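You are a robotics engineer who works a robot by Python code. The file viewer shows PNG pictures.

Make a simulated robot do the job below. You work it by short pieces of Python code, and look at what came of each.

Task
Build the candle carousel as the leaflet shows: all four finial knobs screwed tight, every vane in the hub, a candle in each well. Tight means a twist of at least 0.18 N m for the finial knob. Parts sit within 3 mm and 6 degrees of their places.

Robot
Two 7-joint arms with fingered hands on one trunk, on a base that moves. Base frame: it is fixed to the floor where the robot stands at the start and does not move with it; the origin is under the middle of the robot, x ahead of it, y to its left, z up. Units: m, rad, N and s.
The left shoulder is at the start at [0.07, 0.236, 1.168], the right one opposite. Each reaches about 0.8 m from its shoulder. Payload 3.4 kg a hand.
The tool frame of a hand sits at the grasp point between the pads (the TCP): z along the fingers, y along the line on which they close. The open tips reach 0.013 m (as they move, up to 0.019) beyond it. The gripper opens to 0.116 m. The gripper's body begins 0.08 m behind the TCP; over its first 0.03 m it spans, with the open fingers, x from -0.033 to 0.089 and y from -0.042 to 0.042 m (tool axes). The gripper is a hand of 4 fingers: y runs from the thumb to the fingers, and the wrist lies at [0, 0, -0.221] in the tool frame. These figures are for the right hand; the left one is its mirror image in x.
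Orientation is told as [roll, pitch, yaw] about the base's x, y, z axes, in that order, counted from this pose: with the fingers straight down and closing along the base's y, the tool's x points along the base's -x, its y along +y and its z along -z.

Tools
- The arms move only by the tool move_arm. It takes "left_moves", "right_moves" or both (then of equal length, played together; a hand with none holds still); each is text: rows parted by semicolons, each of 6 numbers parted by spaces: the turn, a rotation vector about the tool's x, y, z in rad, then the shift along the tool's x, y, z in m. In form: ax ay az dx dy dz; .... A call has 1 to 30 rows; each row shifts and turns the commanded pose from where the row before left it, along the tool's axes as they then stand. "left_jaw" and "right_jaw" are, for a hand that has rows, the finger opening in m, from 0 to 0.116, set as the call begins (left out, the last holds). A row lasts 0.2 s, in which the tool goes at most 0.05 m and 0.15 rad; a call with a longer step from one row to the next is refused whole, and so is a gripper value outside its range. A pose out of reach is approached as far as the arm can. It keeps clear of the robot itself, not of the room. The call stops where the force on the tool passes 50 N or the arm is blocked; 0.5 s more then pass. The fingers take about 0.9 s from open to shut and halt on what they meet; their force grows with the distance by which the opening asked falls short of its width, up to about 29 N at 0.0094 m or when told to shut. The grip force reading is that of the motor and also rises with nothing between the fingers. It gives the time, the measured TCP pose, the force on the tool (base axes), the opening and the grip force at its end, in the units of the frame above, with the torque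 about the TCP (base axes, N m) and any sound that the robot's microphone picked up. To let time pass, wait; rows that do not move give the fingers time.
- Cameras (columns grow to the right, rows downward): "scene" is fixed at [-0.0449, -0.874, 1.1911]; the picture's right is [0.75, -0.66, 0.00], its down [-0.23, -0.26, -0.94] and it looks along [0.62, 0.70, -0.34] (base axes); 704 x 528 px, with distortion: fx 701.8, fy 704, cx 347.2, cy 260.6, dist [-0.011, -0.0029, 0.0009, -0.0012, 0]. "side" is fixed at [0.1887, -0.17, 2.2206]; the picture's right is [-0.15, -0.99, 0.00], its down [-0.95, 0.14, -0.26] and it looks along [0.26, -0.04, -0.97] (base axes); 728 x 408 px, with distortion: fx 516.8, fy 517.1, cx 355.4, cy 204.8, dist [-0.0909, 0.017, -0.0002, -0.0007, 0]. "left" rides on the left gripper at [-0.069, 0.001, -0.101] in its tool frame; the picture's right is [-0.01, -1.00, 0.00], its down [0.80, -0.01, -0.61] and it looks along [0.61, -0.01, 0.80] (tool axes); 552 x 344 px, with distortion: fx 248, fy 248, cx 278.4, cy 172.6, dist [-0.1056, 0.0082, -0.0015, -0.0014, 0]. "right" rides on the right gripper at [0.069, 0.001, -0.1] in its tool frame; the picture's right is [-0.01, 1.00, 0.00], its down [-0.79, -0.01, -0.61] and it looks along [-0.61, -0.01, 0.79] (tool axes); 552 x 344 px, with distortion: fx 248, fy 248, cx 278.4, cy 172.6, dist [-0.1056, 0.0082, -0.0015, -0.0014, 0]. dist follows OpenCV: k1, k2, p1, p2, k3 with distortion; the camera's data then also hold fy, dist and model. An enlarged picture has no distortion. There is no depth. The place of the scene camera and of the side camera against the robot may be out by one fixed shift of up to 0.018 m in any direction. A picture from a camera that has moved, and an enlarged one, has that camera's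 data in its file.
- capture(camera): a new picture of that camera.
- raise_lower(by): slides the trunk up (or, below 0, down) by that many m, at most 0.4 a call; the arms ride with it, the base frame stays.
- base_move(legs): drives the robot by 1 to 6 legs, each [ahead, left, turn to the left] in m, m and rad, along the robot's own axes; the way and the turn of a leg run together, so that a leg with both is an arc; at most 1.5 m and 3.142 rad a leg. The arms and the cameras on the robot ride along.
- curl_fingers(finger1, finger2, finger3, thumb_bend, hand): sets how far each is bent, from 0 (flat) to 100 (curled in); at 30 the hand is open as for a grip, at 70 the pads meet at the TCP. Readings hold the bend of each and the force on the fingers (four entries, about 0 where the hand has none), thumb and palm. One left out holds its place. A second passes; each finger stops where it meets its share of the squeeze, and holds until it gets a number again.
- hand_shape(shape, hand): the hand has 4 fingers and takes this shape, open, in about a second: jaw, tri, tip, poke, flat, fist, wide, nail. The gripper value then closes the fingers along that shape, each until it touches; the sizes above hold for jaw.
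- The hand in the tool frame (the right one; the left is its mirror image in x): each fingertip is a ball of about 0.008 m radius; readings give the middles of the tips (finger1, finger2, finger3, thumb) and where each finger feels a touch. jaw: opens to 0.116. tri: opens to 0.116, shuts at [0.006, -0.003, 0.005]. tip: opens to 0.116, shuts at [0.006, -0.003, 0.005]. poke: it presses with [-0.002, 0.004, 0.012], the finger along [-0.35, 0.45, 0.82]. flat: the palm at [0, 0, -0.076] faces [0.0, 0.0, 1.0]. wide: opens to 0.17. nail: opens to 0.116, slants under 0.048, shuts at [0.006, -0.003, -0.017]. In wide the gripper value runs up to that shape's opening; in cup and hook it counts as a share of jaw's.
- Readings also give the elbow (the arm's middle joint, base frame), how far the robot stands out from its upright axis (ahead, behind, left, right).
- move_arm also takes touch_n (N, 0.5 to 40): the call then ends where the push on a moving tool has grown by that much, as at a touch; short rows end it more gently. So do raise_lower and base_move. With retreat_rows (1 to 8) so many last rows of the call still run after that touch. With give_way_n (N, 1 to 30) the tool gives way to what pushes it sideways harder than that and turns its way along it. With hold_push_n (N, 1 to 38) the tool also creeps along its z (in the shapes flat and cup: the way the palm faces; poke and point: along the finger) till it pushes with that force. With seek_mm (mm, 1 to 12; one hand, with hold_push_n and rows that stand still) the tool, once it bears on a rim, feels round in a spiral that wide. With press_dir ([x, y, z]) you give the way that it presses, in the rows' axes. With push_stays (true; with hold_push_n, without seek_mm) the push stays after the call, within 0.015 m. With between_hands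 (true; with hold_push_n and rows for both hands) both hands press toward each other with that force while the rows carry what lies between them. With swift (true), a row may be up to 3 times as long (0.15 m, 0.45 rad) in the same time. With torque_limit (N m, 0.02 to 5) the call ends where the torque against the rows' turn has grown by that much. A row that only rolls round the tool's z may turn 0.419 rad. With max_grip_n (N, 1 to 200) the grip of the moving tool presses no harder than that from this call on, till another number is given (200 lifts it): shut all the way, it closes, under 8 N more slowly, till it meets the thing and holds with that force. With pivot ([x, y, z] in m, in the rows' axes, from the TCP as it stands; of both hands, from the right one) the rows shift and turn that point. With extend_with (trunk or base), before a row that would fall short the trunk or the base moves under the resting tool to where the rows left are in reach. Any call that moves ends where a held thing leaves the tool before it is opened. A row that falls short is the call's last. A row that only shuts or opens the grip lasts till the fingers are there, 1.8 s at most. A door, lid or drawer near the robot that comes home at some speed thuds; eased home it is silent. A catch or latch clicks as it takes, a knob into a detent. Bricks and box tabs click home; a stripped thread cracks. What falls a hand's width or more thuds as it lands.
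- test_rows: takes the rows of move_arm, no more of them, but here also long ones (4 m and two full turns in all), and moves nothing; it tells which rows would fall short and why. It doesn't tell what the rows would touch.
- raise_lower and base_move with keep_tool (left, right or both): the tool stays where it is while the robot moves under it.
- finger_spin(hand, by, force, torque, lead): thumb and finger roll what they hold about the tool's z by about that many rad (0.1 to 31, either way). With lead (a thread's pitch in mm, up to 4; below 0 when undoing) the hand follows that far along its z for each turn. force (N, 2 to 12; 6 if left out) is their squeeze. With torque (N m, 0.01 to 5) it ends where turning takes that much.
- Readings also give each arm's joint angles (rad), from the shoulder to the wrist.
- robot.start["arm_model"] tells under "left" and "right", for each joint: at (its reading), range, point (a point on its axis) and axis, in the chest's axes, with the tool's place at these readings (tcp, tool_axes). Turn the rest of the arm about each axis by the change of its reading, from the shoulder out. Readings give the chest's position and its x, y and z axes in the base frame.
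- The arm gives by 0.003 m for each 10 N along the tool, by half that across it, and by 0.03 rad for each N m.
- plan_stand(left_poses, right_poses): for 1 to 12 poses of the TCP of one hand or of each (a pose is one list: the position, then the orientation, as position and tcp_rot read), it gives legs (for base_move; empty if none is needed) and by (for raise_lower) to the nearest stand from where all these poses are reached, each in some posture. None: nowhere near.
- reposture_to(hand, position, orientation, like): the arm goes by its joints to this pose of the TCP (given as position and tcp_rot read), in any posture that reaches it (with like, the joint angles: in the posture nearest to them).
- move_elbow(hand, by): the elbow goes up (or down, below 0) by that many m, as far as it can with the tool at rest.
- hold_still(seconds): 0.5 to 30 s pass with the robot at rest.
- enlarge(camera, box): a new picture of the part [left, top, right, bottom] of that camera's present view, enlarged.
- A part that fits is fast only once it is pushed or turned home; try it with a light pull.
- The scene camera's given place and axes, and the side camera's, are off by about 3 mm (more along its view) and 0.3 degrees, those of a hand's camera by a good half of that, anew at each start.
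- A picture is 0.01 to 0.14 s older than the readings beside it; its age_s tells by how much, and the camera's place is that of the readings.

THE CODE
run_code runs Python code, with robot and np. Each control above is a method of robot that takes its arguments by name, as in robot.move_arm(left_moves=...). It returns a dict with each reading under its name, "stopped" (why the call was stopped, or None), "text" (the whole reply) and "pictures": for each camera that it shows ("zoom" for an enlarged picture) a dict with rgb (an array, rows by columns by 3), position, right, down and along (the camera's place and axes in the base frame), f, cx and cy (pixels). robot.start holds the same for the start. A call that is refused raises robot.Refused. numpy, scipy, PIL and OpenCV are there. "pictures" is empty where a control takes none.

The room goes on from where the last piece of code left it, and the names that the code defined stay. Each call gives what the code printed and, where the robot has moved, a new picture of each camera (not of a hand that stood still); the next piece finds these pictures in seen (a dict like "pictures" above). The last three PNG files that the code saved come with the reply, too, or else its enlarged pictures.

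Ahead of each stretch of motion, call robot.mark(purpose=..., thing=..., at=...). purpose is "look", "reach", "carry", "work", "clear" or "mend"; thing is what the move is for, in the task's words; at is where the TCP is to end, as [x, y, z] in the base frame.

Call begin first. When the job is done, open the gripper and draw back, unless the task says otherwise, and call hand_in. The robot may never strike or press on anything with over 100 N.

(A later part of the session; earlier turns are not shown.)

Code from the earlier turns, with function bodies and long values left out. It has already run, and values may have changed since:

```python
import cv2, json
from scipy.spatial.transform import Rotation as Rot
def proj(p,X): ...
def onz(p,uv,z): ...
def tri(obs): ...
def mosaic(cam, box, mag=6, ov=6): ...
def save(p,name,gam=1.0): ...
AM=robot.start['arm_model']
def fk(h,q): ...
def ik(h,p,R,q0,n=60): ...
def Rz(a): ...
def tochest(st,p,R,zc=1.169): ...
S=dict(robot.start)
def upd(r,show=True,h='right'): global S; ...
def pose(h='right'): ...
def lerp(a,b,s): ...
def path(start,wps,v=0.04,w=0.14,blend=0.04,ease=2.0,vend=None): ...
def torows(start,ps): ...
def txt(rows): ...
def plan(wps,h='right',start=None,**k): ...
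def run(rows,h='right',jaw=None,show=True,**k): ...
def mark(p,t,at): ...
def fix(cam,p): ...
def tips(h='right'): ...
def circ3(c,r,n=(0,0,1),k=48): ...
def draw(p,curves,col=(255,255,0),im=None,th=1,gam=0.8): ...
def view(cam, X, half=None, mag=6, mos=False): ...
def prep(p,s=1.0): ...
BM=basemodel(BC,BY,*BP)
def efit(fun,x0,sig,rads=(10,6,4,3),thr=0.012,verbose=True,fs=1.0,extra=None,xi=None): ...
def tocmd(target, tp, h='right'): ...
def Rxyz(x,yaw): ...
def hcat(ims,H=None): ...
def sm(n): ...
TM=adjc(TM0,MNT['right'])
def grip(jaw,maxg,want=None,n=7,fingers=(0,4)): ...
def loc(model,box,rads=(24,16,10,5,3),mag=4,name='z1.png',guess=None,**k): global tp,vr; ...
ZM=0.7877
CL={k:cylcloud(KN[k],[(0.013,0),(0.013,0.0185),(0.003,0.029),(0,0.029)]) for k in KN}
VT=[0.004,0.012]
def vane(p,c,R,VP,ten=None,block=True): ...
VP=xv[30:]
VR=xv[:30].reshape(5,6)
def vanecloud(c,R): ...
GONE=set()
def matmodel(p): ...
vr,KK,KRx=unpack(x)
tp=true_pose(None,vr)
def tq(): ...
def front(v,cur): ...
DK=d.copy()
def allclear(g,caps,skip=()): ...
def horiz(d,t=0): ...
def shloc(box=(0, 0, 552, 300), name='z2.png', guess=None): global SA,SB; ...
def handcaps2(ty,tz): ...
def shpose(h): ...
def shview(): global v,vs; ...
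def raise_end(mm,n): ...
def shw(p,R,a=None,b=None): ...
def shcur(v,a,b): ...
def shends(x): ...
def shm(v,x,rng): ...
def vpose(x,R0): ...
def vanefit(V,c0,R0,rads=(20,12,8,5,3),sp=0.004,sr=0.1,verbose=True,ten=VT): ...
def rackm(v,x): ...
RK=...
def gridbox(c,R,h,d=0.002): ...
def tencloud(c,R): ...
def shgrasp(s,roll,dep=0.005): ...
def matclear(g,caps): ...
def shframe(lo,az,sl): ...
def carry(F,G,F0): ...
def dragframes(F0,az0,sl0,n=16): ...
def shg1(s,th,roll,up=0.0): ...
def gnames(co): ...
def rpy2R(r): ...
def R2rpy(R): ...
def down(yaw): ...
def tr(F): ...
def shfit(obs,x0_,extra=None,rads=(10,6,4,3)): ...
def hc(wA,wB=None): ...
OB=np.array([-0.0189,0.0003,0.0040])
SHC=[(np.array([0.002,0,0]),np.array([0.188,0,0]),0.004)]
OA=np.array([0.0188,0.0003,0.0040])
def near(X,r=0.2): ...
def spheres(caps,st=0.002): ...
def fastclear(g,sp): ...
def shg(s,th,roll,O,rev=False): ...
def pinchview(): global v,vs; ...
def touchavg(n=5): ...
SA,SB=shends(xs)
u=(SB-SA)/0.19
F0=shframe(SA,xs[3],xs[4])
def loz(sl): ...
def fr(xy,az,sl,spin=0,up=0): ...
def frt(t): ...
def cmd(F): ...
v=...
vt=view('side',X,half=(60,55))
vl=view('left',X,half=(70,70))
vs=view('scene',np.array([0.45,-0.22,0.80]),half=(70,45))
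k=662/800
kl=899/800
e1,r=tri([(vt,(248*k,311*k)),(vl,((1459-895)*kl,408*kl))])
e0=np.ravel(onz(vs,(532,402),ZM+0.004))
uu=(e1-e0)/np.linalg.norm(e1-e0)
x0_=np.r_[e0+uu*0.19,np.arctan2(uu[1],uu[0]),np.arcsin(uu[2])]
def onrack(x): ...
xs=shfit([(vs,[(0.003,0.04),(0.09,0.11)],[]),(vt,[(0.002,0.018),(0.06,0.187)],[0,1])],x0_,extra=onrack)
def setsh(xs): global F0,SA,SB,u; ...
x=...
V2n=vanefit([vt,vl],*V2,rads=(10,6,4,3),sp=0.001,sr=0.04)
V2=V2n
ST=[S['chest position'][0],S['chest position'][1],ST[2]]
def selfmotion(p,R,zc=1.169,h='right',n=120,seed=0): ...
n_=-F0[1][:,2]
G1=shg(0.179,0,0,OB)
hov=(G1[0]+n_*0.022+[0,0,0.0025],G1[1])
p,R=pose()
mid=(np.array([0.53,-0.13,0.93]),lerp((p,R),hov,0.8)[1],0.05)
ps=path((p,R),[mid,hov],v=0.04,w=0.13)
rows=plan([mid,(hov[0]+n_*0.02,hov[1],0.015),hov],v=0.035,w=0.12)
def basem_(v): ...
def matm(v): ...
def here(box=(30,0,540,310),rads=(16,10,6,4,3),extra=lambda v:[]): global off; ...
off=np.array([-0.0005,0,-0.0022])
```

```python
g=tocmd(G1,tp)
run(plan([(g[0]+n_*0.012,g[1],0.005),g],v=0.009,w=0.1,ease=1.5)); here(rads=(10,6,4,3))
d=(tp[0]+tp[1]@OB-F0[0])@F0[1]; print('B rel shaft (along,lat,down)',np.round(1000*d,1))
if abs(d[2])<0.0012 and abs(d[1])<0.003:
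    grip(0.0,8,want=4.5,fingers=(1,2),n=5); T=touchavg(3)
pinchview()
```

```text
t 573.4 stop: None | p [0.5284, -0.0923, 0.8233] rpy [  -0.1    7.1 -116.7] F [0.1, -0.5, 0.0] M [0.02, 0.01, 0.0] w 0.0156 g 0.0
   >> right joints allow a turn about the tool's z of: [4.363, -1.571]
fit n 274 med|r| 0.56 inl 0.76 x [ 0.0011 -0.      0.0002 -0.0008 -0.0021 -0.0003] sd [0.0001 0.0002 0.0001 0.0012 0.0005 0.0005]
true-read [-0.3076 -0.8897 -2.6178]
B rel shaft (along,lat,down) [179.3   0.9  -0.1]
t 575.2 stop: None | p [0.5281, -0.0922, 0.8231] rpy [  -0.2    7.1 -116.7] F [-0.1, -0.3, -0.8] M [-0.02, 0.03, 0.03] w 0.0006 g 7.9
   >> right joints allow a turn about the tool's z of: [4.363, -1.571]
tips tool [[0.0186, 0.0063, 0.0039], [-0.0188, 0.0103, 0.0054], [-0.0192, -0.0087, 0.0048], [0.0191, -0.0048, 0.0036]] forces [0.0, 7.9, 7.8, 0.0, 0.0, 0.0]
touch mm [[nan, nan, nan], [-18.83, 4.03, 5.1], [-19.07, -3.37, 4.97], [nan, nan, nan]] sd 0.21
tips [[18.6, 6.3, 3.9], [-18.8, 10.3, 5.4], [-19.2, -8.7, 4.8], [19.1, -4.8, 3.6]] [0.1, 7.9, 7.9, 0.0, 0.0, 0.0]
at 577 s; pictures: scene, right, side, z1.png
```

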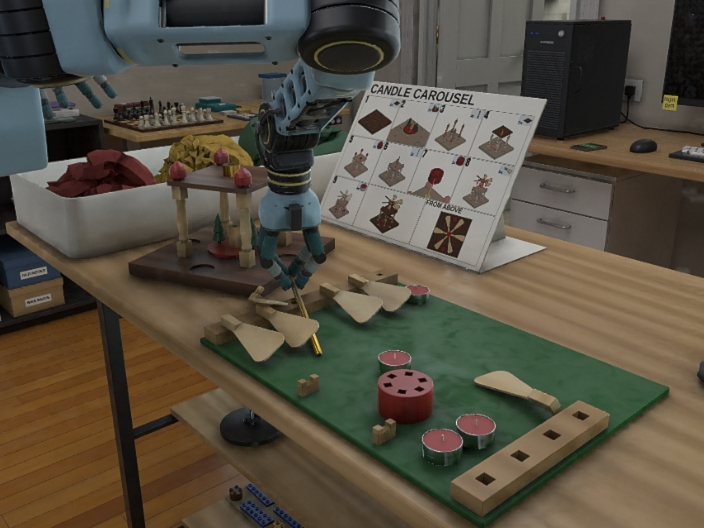

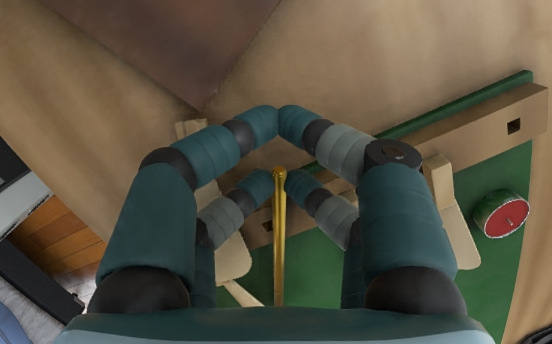

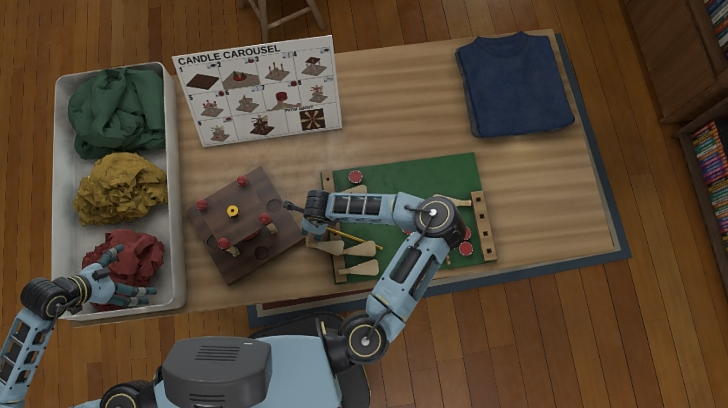

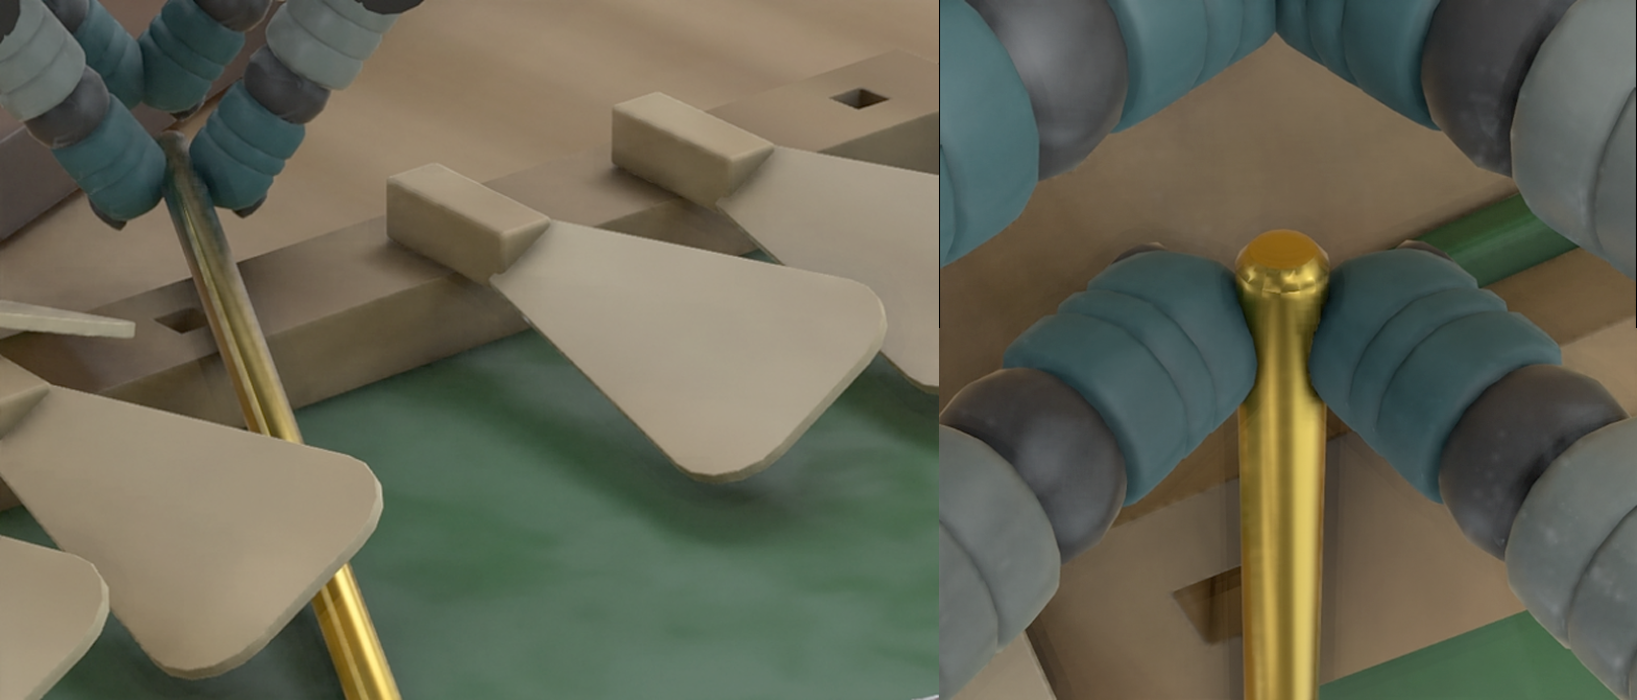

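```python
P_,R_,TP_=*pose(),(tp[0].copy(),tp[1].copy())
az0=np.degrees(xs[3]); sl0=np.degrees(xs[4]); L0=SA[:2].copy(); h_=u[:2]/np.linalg.norm(u[:2])
def frd(t):
    d=0.0168*t; se=0.1244-d; sl=np.degrees(np.arcsin((0.8033+0.00405-0.7915)/se))+0.6*np.sin(np.pi*t)
    return fr(L0+h_*d,az0,sl)
ps=[cmd(frd(t)) for t in sm(7)]
mark('mend','shaft',ps[-1][0])
run(torows(pose(),ps)); T=touchavg(2); print(S['right_mean force']); here(rads=(10,6,4,3))
vs=view('scene',np.array([0.48,-0.17,0.81]),half=(60,60)); prep(vs); vt=view('side',np.array([0.48,-0.19,0.81]),half=(45,45)); prep(vt)
Fe=frd(1); x0_=np.r_[Fe[0]+0.19*Fe[1][:,0],xs[3],np.arcsin(Fe[1][2,0])]
xs=shfit([(vs,[(0.003,0.025),(0.075,0.16)],[]),(vt,[(0.04,0.12)],[]),(vr,[(0.07,0.165)],[])],x0_,extra=lambda x:onrack(x)[:1]); setsh(xs); print(onrack(xs))
print('B rel shaft (along,lat,down)',np.round(1000*(tp[0]+tp[1]@OB-F0[0])@F0[1],1))
for s in (0.160,0.163,0.165): print(s,allclear(shgrasp(s,0,0.004),hc(0.015),skip=('shaft',)))
save(hcat([draw(q,front(q,shcur(q,SA+u*(0.07 if q is vr else 0),SB)),gam=0.7) for q in (vs,vr)],620),'z1.png')
```

```text
t 578.4 stop: None | p [0.536, -0.0777, 0.8248] rpy [  -0.3    8.3 -116.8] F [-0.3, 0.1, 0.0] M [-0.03, 0.03, 0.03] w 0.0007 g 7.9
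   >> right joints allow a turn about the tool's z of: [4.363, -1.571]
touch mm [[nan, nan, nan], [-19.45, 3.85, 5.3], [-18.95, -2.75, 5.35], [nan, nan, nan]] sd 0.31
tips [[18.6, 6.3, 3.9], [-18.8, 10.3, 5.4], [-19.2, -8.7, 4.8], [19.1, -4.8, 3.6]] [0.0, 8.1, 8.0, 0.0, 0.0, 0.0]
[-0.18, -0.37, -0.13]
fit n 251 med|r| 0.56 inl 0.77 x [ 0.0005  0.0004  0.0015 -0.0038 -0.0005 -0.0031] sd [0.0002 0.0001 0.0001 0.001  0.0007 0.0006]
true-read [ 0.0887 -0.8291 -0.926 ]
fit n 110 med|r| 0.23 inl 0.92 x [ 0.5326 -0.0857  0.8181  1.0949  0.1402] sd [0.0008 0.0017 0.0006 0.0011 0.0036]
[ 0.4464 -0.253   0.7915] [ 0.5326 -0.0857  0.8181] [62.734   8.0345] edge at s 0.1081
[np.float64(0.04104215683266602), np.float64(-3.787315402906119)]
B rel shaft (along,lat,down) [180.    0.3  -0.7]
0.16 [('rack', -1.8), ('v3', 4.6), ('w2', 9.7)]
0.163 [('rack', -1.3), ('v3', 3.6), ('w2', 11.2)]
0.165 [('rack', -1.1), ('v3', 3.1), ('w2', 12.3)]
at 579 s; pictures: scene, right, side, z1.png
```

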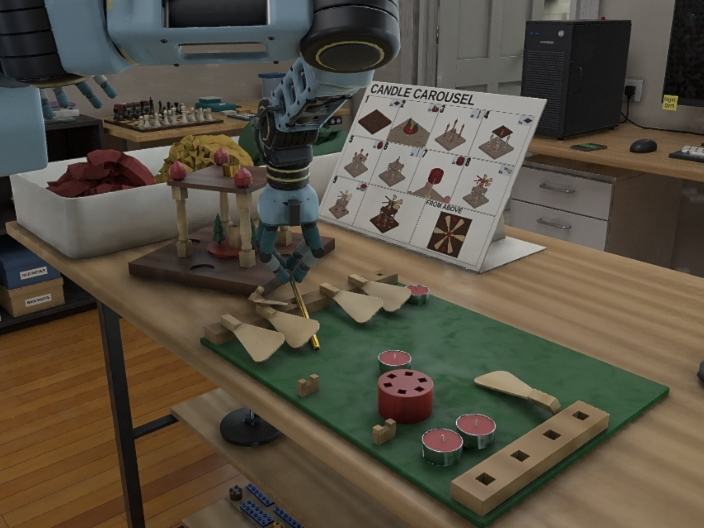

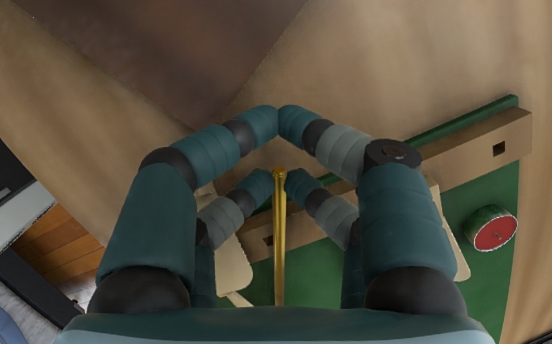

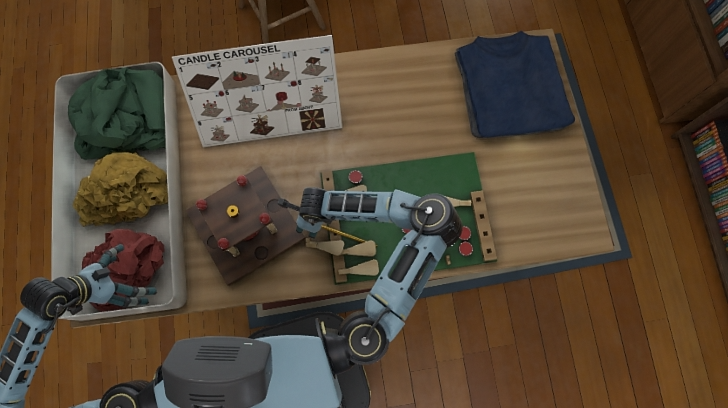

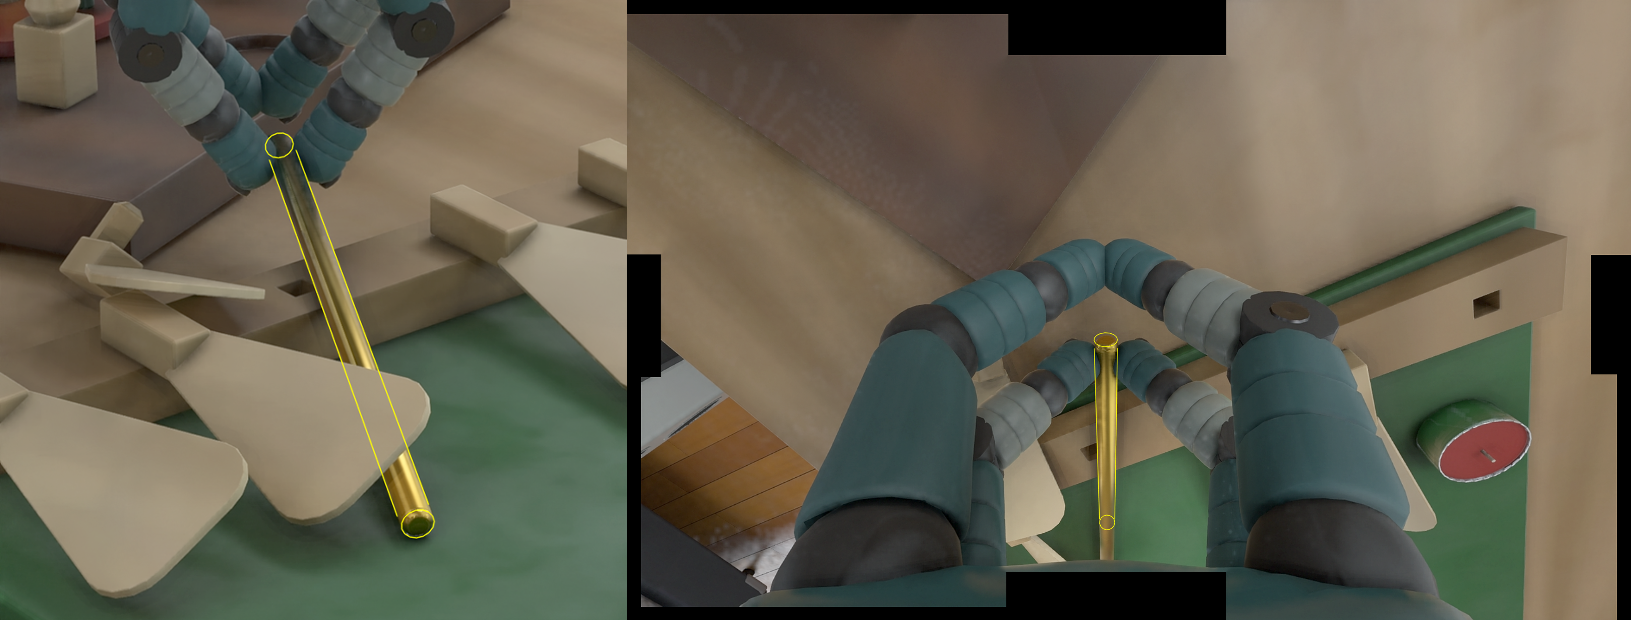

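```python
run([np.zeros(6)]*2,jaw=0.014); tips()
here(rads=(8,5,3))
vs=view('scene',np.array([0.48,-0.17,0.81]),half=(60,60)); prep(vs); vt=view('side',np.array([0.48,-0.19,0.81]),half=(45,45)); prep(vt)
xs=shfit([(vs,[(0.003,0.025),(0.075,0.186)],[]),(vt,[(0.04,0.12)],[]),(vr,[(0.07,0.17)],[])],xs,extra=onrack); setsh(xs); print(onrack(xs))
print('B rel shaft (along,lat,down)',np.round(1000*(tp[0]+tp[1]@OB-F0[0])@F0[1],1),'A',np.round(1000*(tp[0]+tp[1]@OA-F0[0])@F0[1],1))
save(hcat([draw(q,front(q,shcur(q,SA+u*(0.07 if q is vr else 0),SB)+(matm(q) if q is vr else [])),gam=0.7) for q in (vs,vr)],700),'z1.png')
```

```text
t 580.6 stop: None | p [0.5362, -0.0775, 0.8249] rpy [  -0.2    8.3 -116.8] F [0.0, 0.0, -0.2] M [0.01, 0.04, 0.01] w 0.0147 g 0.1
   >> right joints allow a turn about the tool's z of: [4.363, -1.571]
tips tool [[0.0188, 0.015, 0.0051], [-0.0181, 0.0158, 0.0049], [-0.0185, -0.0158, 0.0039], [0.0186, -0.0148, 0.004]] forces [0.1, 0.1, 0.0, 0.0, 0.1, 0.0]
fit n 239 med|r| 0.8 inl 0.72 x [-0.0002 -0.0002 -0.     -0.0014 -0.0014 -0.0016] sd [0.0003 0.0002 0.0002 0.0013 0.0009 0.0007]
true-read [-0.0412 -1.1197 -0.9304]
fit n 110 med|r| 0.52 inl 0.89 x [ 0.5322 -0.0862  0.8187  1.0974  0.1436] sd [0.0008 0.0017 0.0006 0.0013 0.0034]
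[ 0.4464 -0.2536  0.7915] [ 0.5322 -0.0862  0.8187] [62.8786  8.2288] edge at s 0.1088
[np.float64(0.17869886333911647), np.float64(-1.374081743022457)]
B rel shaft (along,lat,down) [180.4   0.4   0.1] A [218.1   0.3   0. ]
at 581 s; pictures: scene, right, side, z1.png
```

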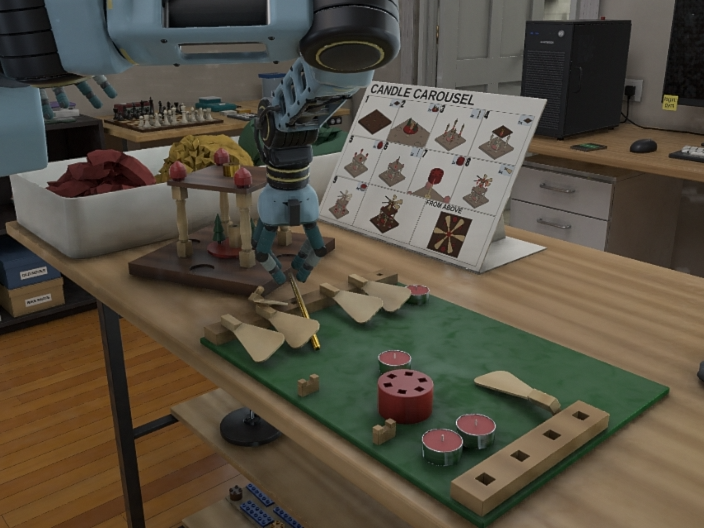

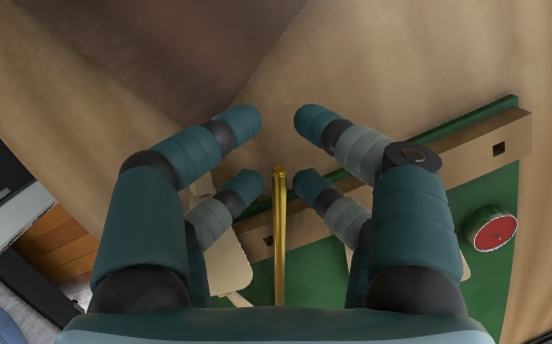

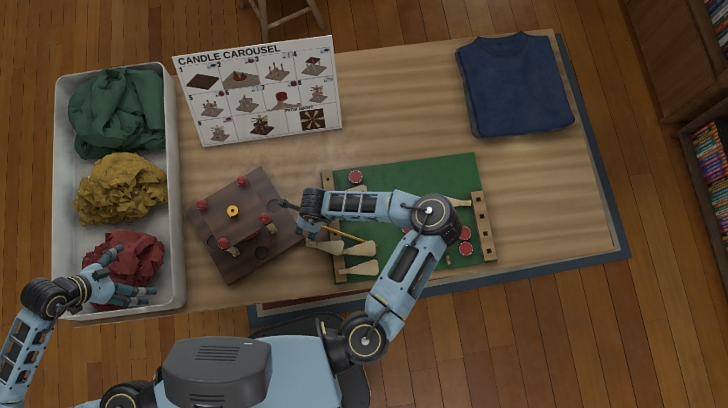

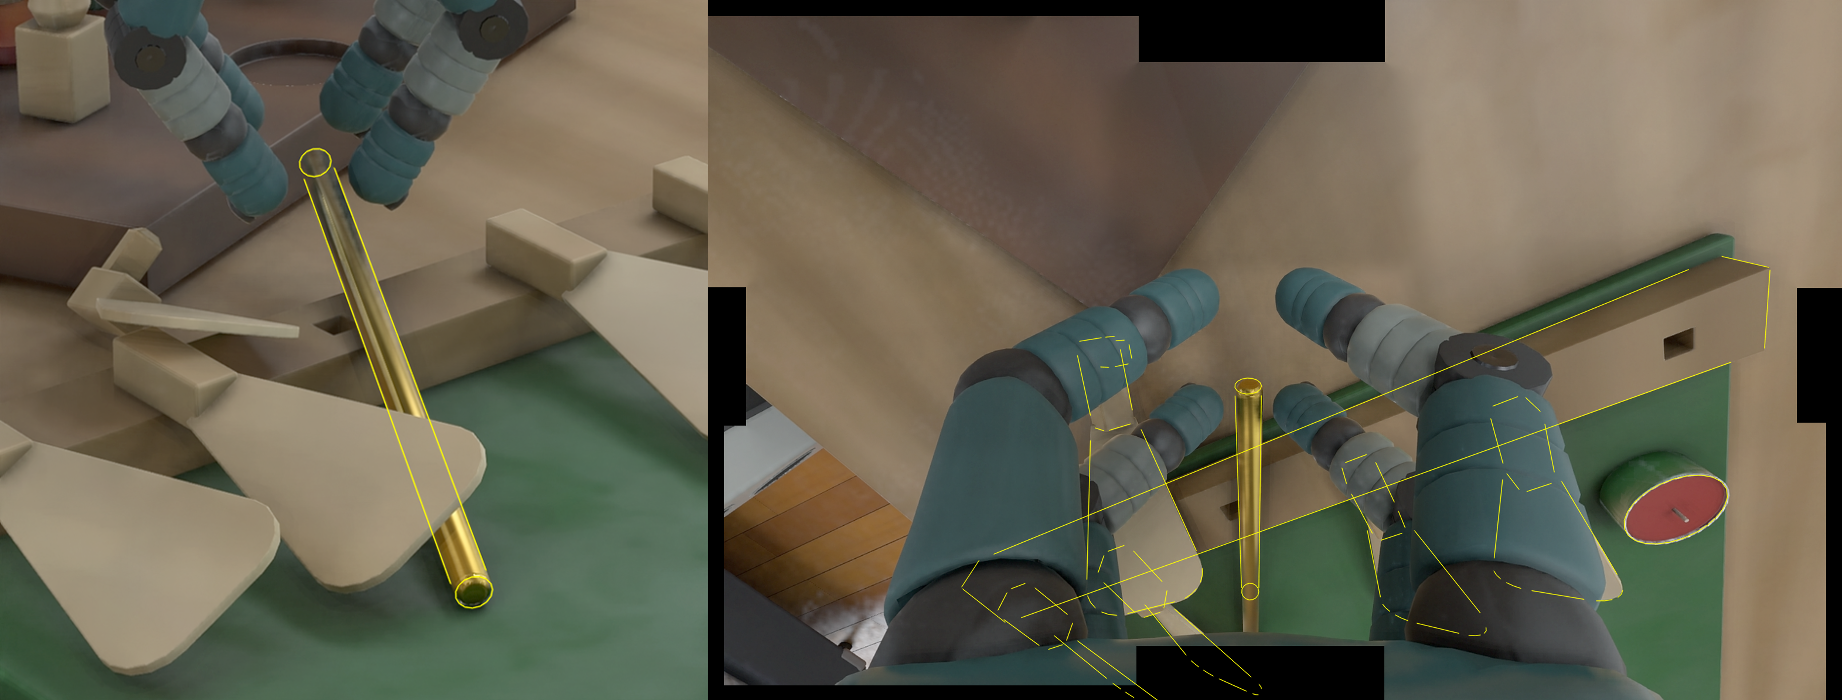

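```python
p,R=pose(); g=(p-u*0.036+[0,0,0.0002],R)
mark('mend','shaft',g[0])
run(torows((p,R),[lerp((p,R),g,s) for s in sm(6)])); tips(); here(rads=(12,8,5,3))
dB,dA=[(tp[0]+tp[1]@O-F0[0])@F0[1] for O in(OB,OA)]; print('B',np.round(1000*dB,1),'A',np.round(1000*dA,1))
if max(abs(dB[2]),abs(dA[2]))<0.0011:
    grip(0.0,10,want=3.5,fingers=(0,1,2,4),n=5); T=touchavg(4); print(S['right_mean force'])
def pinchview():
    global vs,v
    p,R=pose(); vs=view('scene',p+off,half=(26,26)); v=fix('right',mosaic('right',[225,85,335,225],mag=6))
    save(hcat([(255*(q['rgb']/255.)**0.7).astype(np.uint8) for q in(vs,v)],760),'z1.png')
pinchview()
```

```text
t 582.2 stop: None | p [0.5188, -0.1093, 0.8215] rpy [  -0.2    8.4 -116.8] F [-0.1, -0.3, 0.9] M [0.02, 0.0, -0.01] w 0.0147 g 0.1
   >> right joints allow a turn about the tool's z of: [4.538, -1.571]
tips tool [[0.0188, 0.015, 0.0051], [-0.0181, 0.0158, 0.0049], [-0.0185, -0.0158, 0.0039], [0.0186, -0.0148, 0.004]] forces [0.1, 0.3, 0.1, 0.1, 0.0, 0.1]
fit n 252 med|r| 0.59 inl 0.78 x [ 0.0002  0.0006 -0.0008 -0.0013 -0.0006  0.0023] sd [0.0001 0.0002 0.0001 0.0012 0.0006 0.0004]
true-read [ 0.3759 -0.7635 -1.7293]
B [144.4  -0.3  -0.9] A [182.1  -0.6  -1. ]
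t 584.2 stop: None | p [0.5188, -0.1096, 0.8216] rpy [  -0.2    8.3 -116.8] F [0.4, 0.2, -0.6] M [0.03, -0.03, 0.01] w 0.0044 g 10.3
   >> right joints allow a turn about the tool's z of: [4.538, -1.571]
tips tool [[0.0189, 0.0099, 0.0036], [-0.0188, 0.0104, 0.0039], [-0.0195, -0.0091, 0.0042], [0.0186, -0.0088, 0.0043]] forces [8.6, 9.1, 8.7, 0.0, 9.4, 0.0]
touch mm [[18.9, 3.65, 4.77], [-18.85, 3.53, 5.25], [-19.3, -3.95, 4.95], [18.77, -3.38, 5.22]] sd 0.28
tips [[18.9, 9.9, 3.6], [-18.8, 10.4, 3.9], [-19.5, -9.1, 4.2], [18.6, -8.8, 4.3]] [8.8, 9.0, 8.7, 0.0, 9.2, 0.0]
[0.45, 0.18, -0.28]
at 586 s; pictures: scene, right, side, z1.png
```

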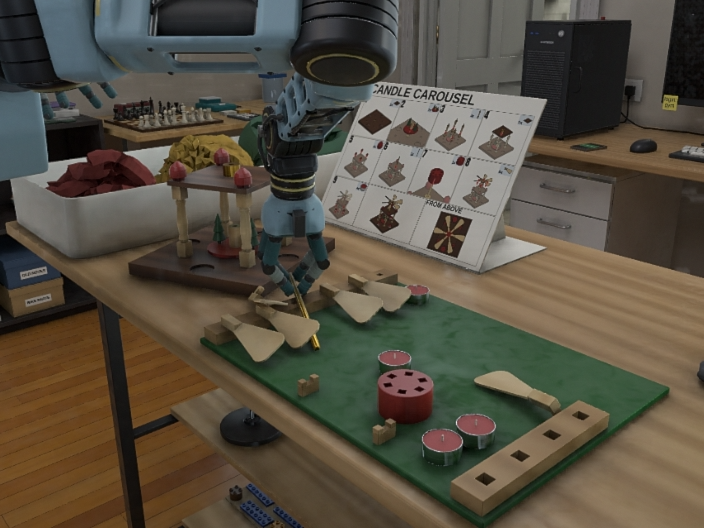

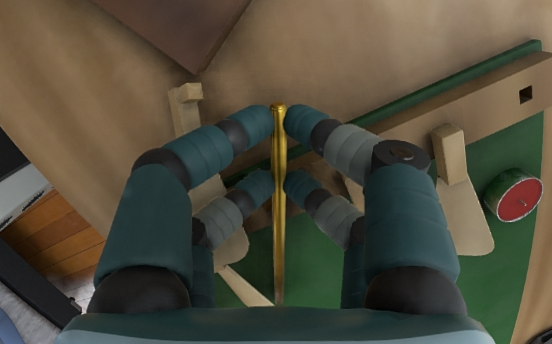

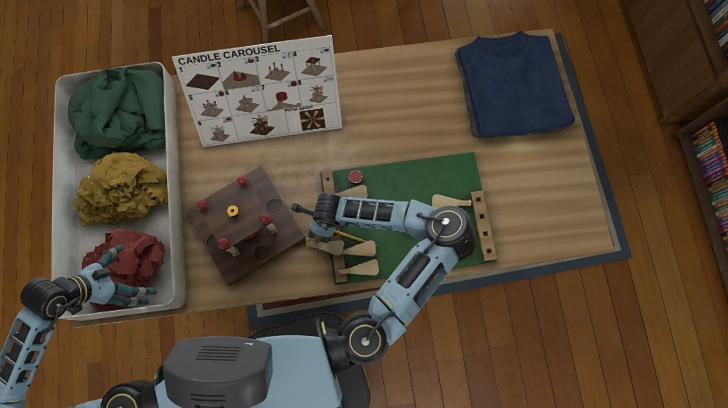

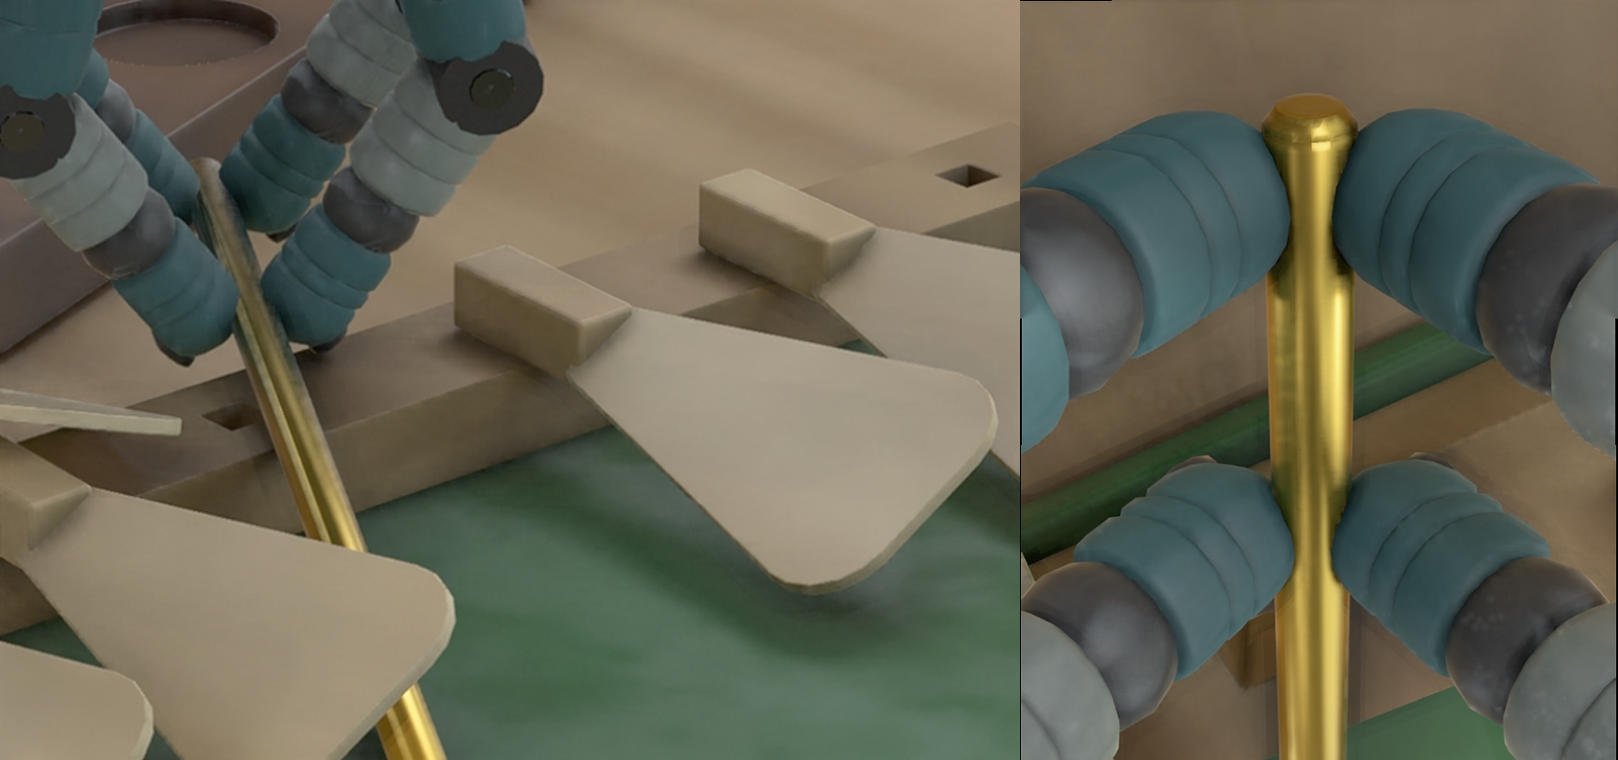

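```python
def inhand(): return fix('right',mosaic('right',[235,90,325,300],mag=6))
def slip(v0,v1,name='z2.png'):
    # shift of the shaft's end and of the four pads between two hand pictures, in mm at their depth
    out={}
    for nm,P_,hw in (('end',[0.028,0,0.005],(26,20)),('A-',[0.019,-0.011,0.0045],(30,50)),('A+',[0.019,0.011,0.0045],(30,50)),('B-',[-0.019,-0.011,0.0045],(25,35)),('B+',[-0.019,0.011,0.0045],(25,35))):
        q=dict(v0); q.update(TM); c=proj(q,np.array(P_))[0].astype(int)
        g=lambda v:cv2.GaussianBlur((v['rgb'][...,0].astype(np.float32)-v['rgb'][...,2])/(v['rgb'].astype(np.float32).sum(2)+20),(0,0),1.5)
        t=g(v0)[c[1]-hw[1]:c[1]+hw[1],c[0]-hw[0]:c[0]+hw[0]]; w=g(v1)[max(0,c[1]-hw[1]-25):c[1]+hw[1]+25,c[0]-hw[0]-25:c[0]+hw[0]+25]
        m=cv2.matchTemplate(w,t,cv2.TM_CCOEFF_NORMED); j=np.unravel_index(m.argmax(),m.shape); dep=(np.array(P_)-TM['position'])@TM['along']
        out[nm]=(np.round(1000*dep/v0['f']*np.array([j[1]-25,j[0]-min(25,c[1]-hw[1])]),2).tolist(),round(float(m.max()),2))
    print(out); save(hcat([(255*(q['rgb']/255.)**0.7).astype(np.uint8)[:900] for q in(v0,v1)],900),name)
H0=inhand()
P_,R_,TP_=*pose(),(tp[0].copy(),tp[1].copy())
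GONE.add('shaft')
mv=[np.array([0,0,0.008]),np.array([0.030,0.018,0.014])]
for t in np.linspace(0,1,5): 
    d=mv[0]+(mv[1]-mv[0])*t; print(allclear((F0[0]+d,F0[1]),SHC)[:2],allclear((TP_[0]+d,TP_[1]),hc(0.003))[:1])
mark('mend','shaft',P_+mv[1])
run(plan([(P_+mv[0],R_,0.004),(P_+mv[1],R_)],v=0.006,ease=2)); T=touchavg(3); print(S['right_mean force'],S['right_joint angles'])
H1=inhand(); slip(H0,H1)
```

```text
[('v1', 5.4), ('rack', 7.6)] [('rack', 8.1)]
[('v1', 7.5), ('rack', 8.4)] [('rack', 9.6)]
[('rack', 9.2), ('v1', 10.0)] [('v3', 11.1)]
[('rack', 9.9), ('v1', 12.7)] [('v3', 14.6)]
[('rack', 10.7), ('v3', 13.0)] [('rack', 18.9)]
t 588.6 stop: None | p [0.5484, -0.0923, 0.8362] rpy [  -0.3    8.4 -116.8] F [-0.7, -0.3, -1.3] M [0.05, -0.04, 0.01] w 0.0044 g 9.9
   >> right joints allow a turn about the tool's z of: [4.538, -1.396]
touch mm [[18.67, 4.13, 5.27], [-18.93, 4.37, 4.8], [-18.93, -3.63, 5.4], [18.67, -3.3, 4.93]] sd 0.36
tips [[18.9, 9.9, 3.6], [-18.8, 10.4, 3.9], [-19.5, -9.1, 4.2], [18.6, -8.8, 4.3]] [9.0, 8.3, 8.3, 0.0, 9.4, 0.0]
[-0.01, -0.15, -0.51] [1.733, 1.014, -2.129, 2.035, -1.695, 1.007, -1.503]
{'end': ([0.07, 0.0], 1.0), 'A-': ([-0.23, -0.46], 0.91), 'A+': ([0.0, -0.08], 0.83), 'B-': ([-0.18, -0.18], 0.97), 'B+': ([0.0, -0.09], 0.91)}
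at 590 s; pictures: scene, right, side, z2.png
```

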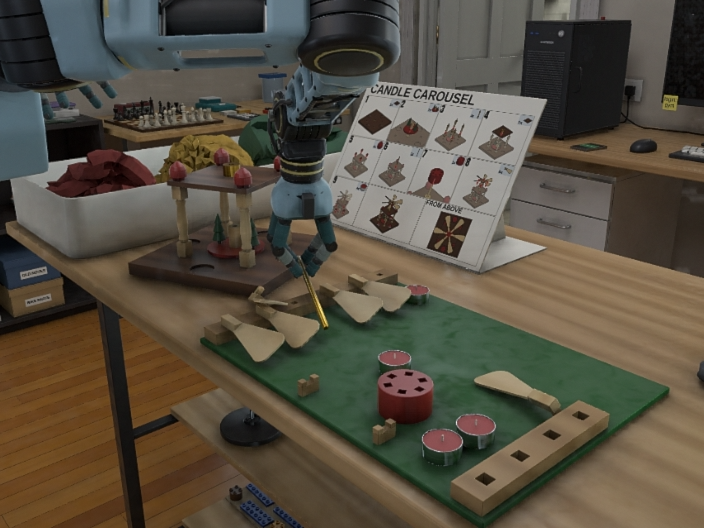

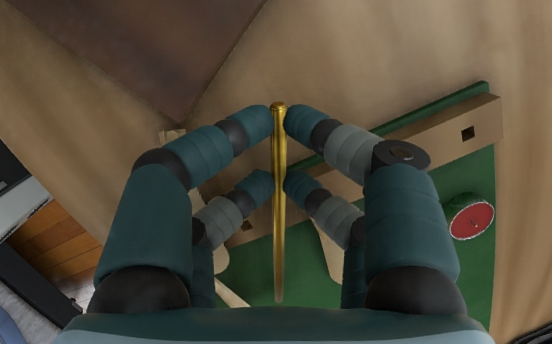

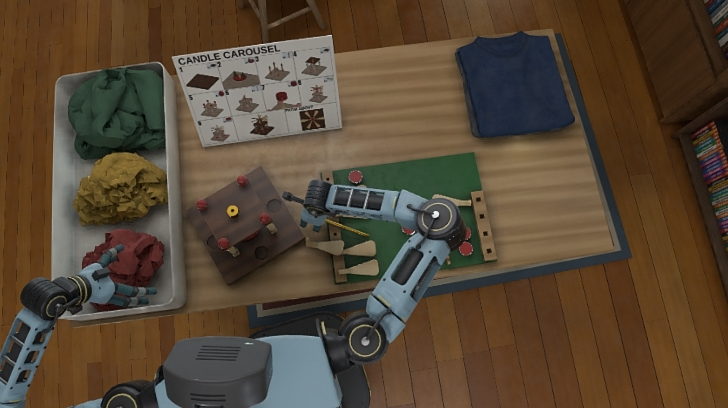

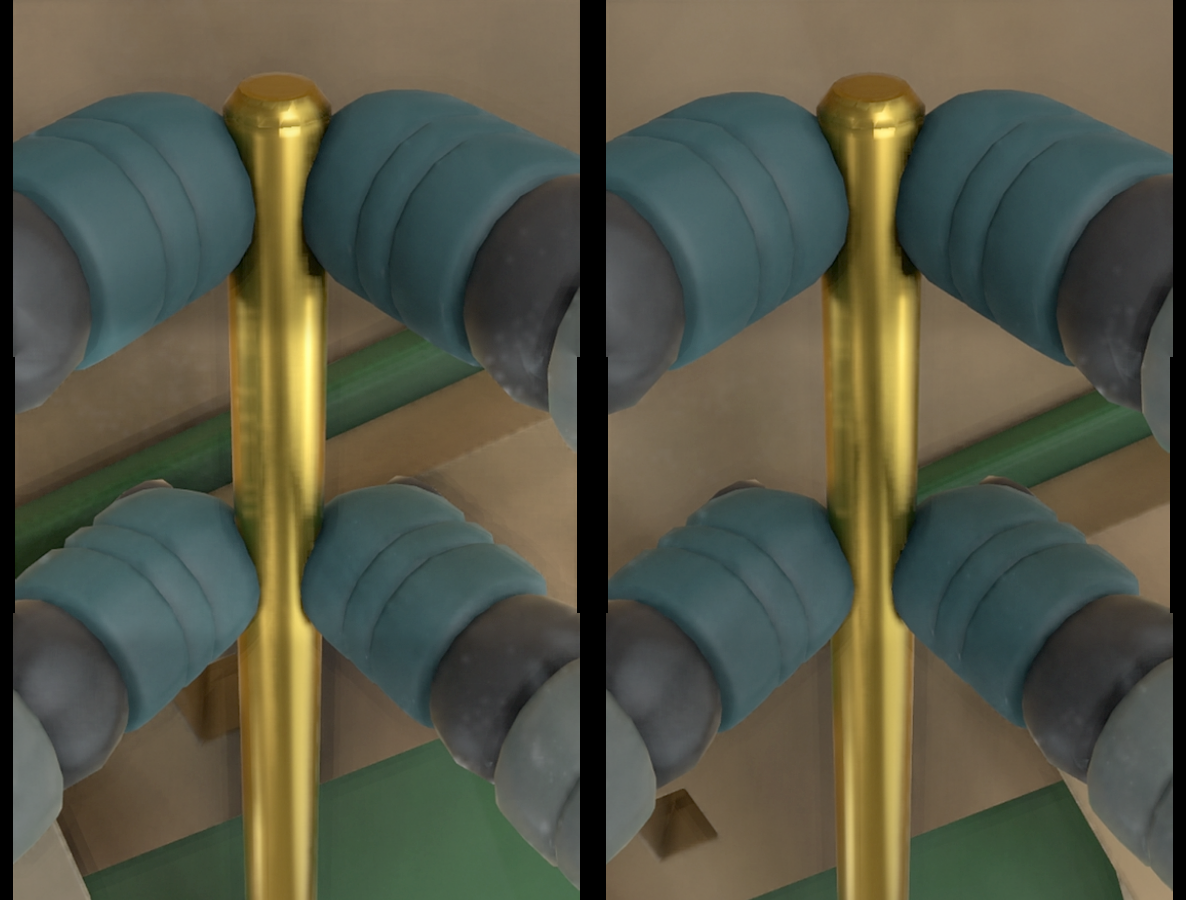

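```python
def endview(): return fix('right',mosaic('right',[255,270,305,320],mag=6))
E1=endview(); upd(robot.hold_still(seconds=1.5),False); E2=endview(); H2=inhand(); slip(H1,H2,'z1.png')
save(hcat([(255*(q['rgb']/255.)**0.6).astype(np.uint8) for q in(E1,E2)],600),'z2.png')
ZC=S['chest position'][2]; ST=[S['chest position'][0],S['chest position'][1],S['robot x, y, heading'][2]]
def fkw(q,h='right'):
    P,Q,pts,ax=fk(h,q); A=Rz(ST[2]); o=np.array([ST[0],ST[1],ZC]); return A@P+o,A@Q,pts@A.T+o
qc=np.array(S['right_joint angles']); p,R=pose(); print(fkw(qc)[0]-p, np.degrees(Rot.from_matrix(fkw(qc)[1]@R.T).as_rotvec()))
SHa=np.array([-0.1632,0,0.0055]); SHb=SHa+[0.19,0,0]
for hd,xy in ((75,(0.555,-0.02)),(85,(0.56,0.02)),(95,DK[:2]),(105,DK[:2])):
    Rt=horiz(hd); pt=np.r_[xy,0.978]-Rt@SHa
    qe,e=ik('right',*tochest(ST,pt,Rt,ZC),[1.7,0.8,-2.1,1.9,-2.0,-0.6,-1.2],n=150); print(hd,np.round(qe,2),round(e,4),np.round(fkw(qe)[2][3],3))
    if hd==95:
      for t in np.linspace(0,1,11):
        P,Q,pts=fkw(qc+(qe-qc)*t); print('   ',round(t,1),np.round(P,3),'low',np.round(P+Q@SHa,3),'slope',round(np.degrees(np.arcsin(Q[2,0]))),allclear((P+Q@SHa,Q),SHC)[0])
```

```text
{'end': ([0.0, 0.0], 1.0), 'A-': ([0.0, 0.0], 0.98), 'A+': ([0.0, 0.0], 0.9), 'B-': ([0.0, 0.0], 0.99), 'B+': ([0.0, 0.0], 0.98)}
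[0.0006 0.0019 0.0013] [ 0.0891 -0.2592  0.2583]
75 [ 2.35  1.51 -2.52  2.22 -2.81 -0.51 -0.42] 0.017 [ 0.284 -0.434  1.177]
85 [ 2.34  1.25 -2.51  2.09 -2.67 -0.67 -0.46] 0.0 [ 0.329 -0.41   1.223]
95 [ 2.14  0.86 -2.36  1.89 -2.41 -0.78 -0.62] 0.0002 [ 0.405 -0.337  1.257]
    0.0 [ 0.549 -0.091  0.838] low [ 0.477 -0.234  0.808] slope 9 ('rack', 13.0)
    0.1 [ 0.586 -0.062  0.855] low [ 0.514 -0.196  0.796] slope 19 ('v3', -2.8)
    0.2 [ 0.617 -0.033  0.88 ] low [ 0.551 -0.155  0.794] slope 30 ('rack', -3.8)
    0.3 [ 0.641 -0.005  0.911] low [ 0.584 -0.112  0.801] slope 40 ('rack', 14.1)
    0.4 [0.656 0.022 0.946] low [ 0.612 -0.068  0.817] slope 50 ('knobs', 30.5)
    0.5 [0.661 0.046 0.984] low [ 0.631 -0.025  0.84 ] slope 60 ('knobs', 27.3)
    0.6 [0.657 0.067 1.022] low [0.639 0.015 0.868] slope 68 ('knobs', 14.8)
    0.7 [0.644 0.084 1.058] low [0.636 0.051 0.899] slope 76 ('deck', -2.2)
    0.8 [0.623 0.096 1.091] low [0.621 0.079 0.929] slope 82 ('deck', -1.9)
    0.9 [0.596 0.102 1.119] low [0.596 0.098 0.956] slope 87 ('deck', 24.4)
code226:14: RuntimeWarning: invalid value encountered in arcsin
  P,Q,pts=fkw(qc+(qe-qc)*t); print('   ',round(t,1),np.round(P,3),'low',np.round(P+Q@SHa,3),'slope',round(np.degrees(np.arcsin(Q[2,0]))),allclear((P+Q@SHa,Q),SHC)[0])
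Traceback (most recent call last):
  File "code226", line 14, in <module>
    P,Q,pts=fkw(qc+(qe-qc)*t); print('   ',round(t,1),np.round(P,3),'low',np.round(P+Q@SHa,3),'slope',round(np.degrees(np.arcsin(Q[2,0]))),allclear((P+Q@SHa,Q),SHC)[0])
                                                                                                      ~~~~~^^^^^^^^^^^^^^^^^^^^^^^^^^^^^^^
ValueError: cannot convert float NaN to integer
at 592 s; pictures: scene, side, z1.png, z2.png
```

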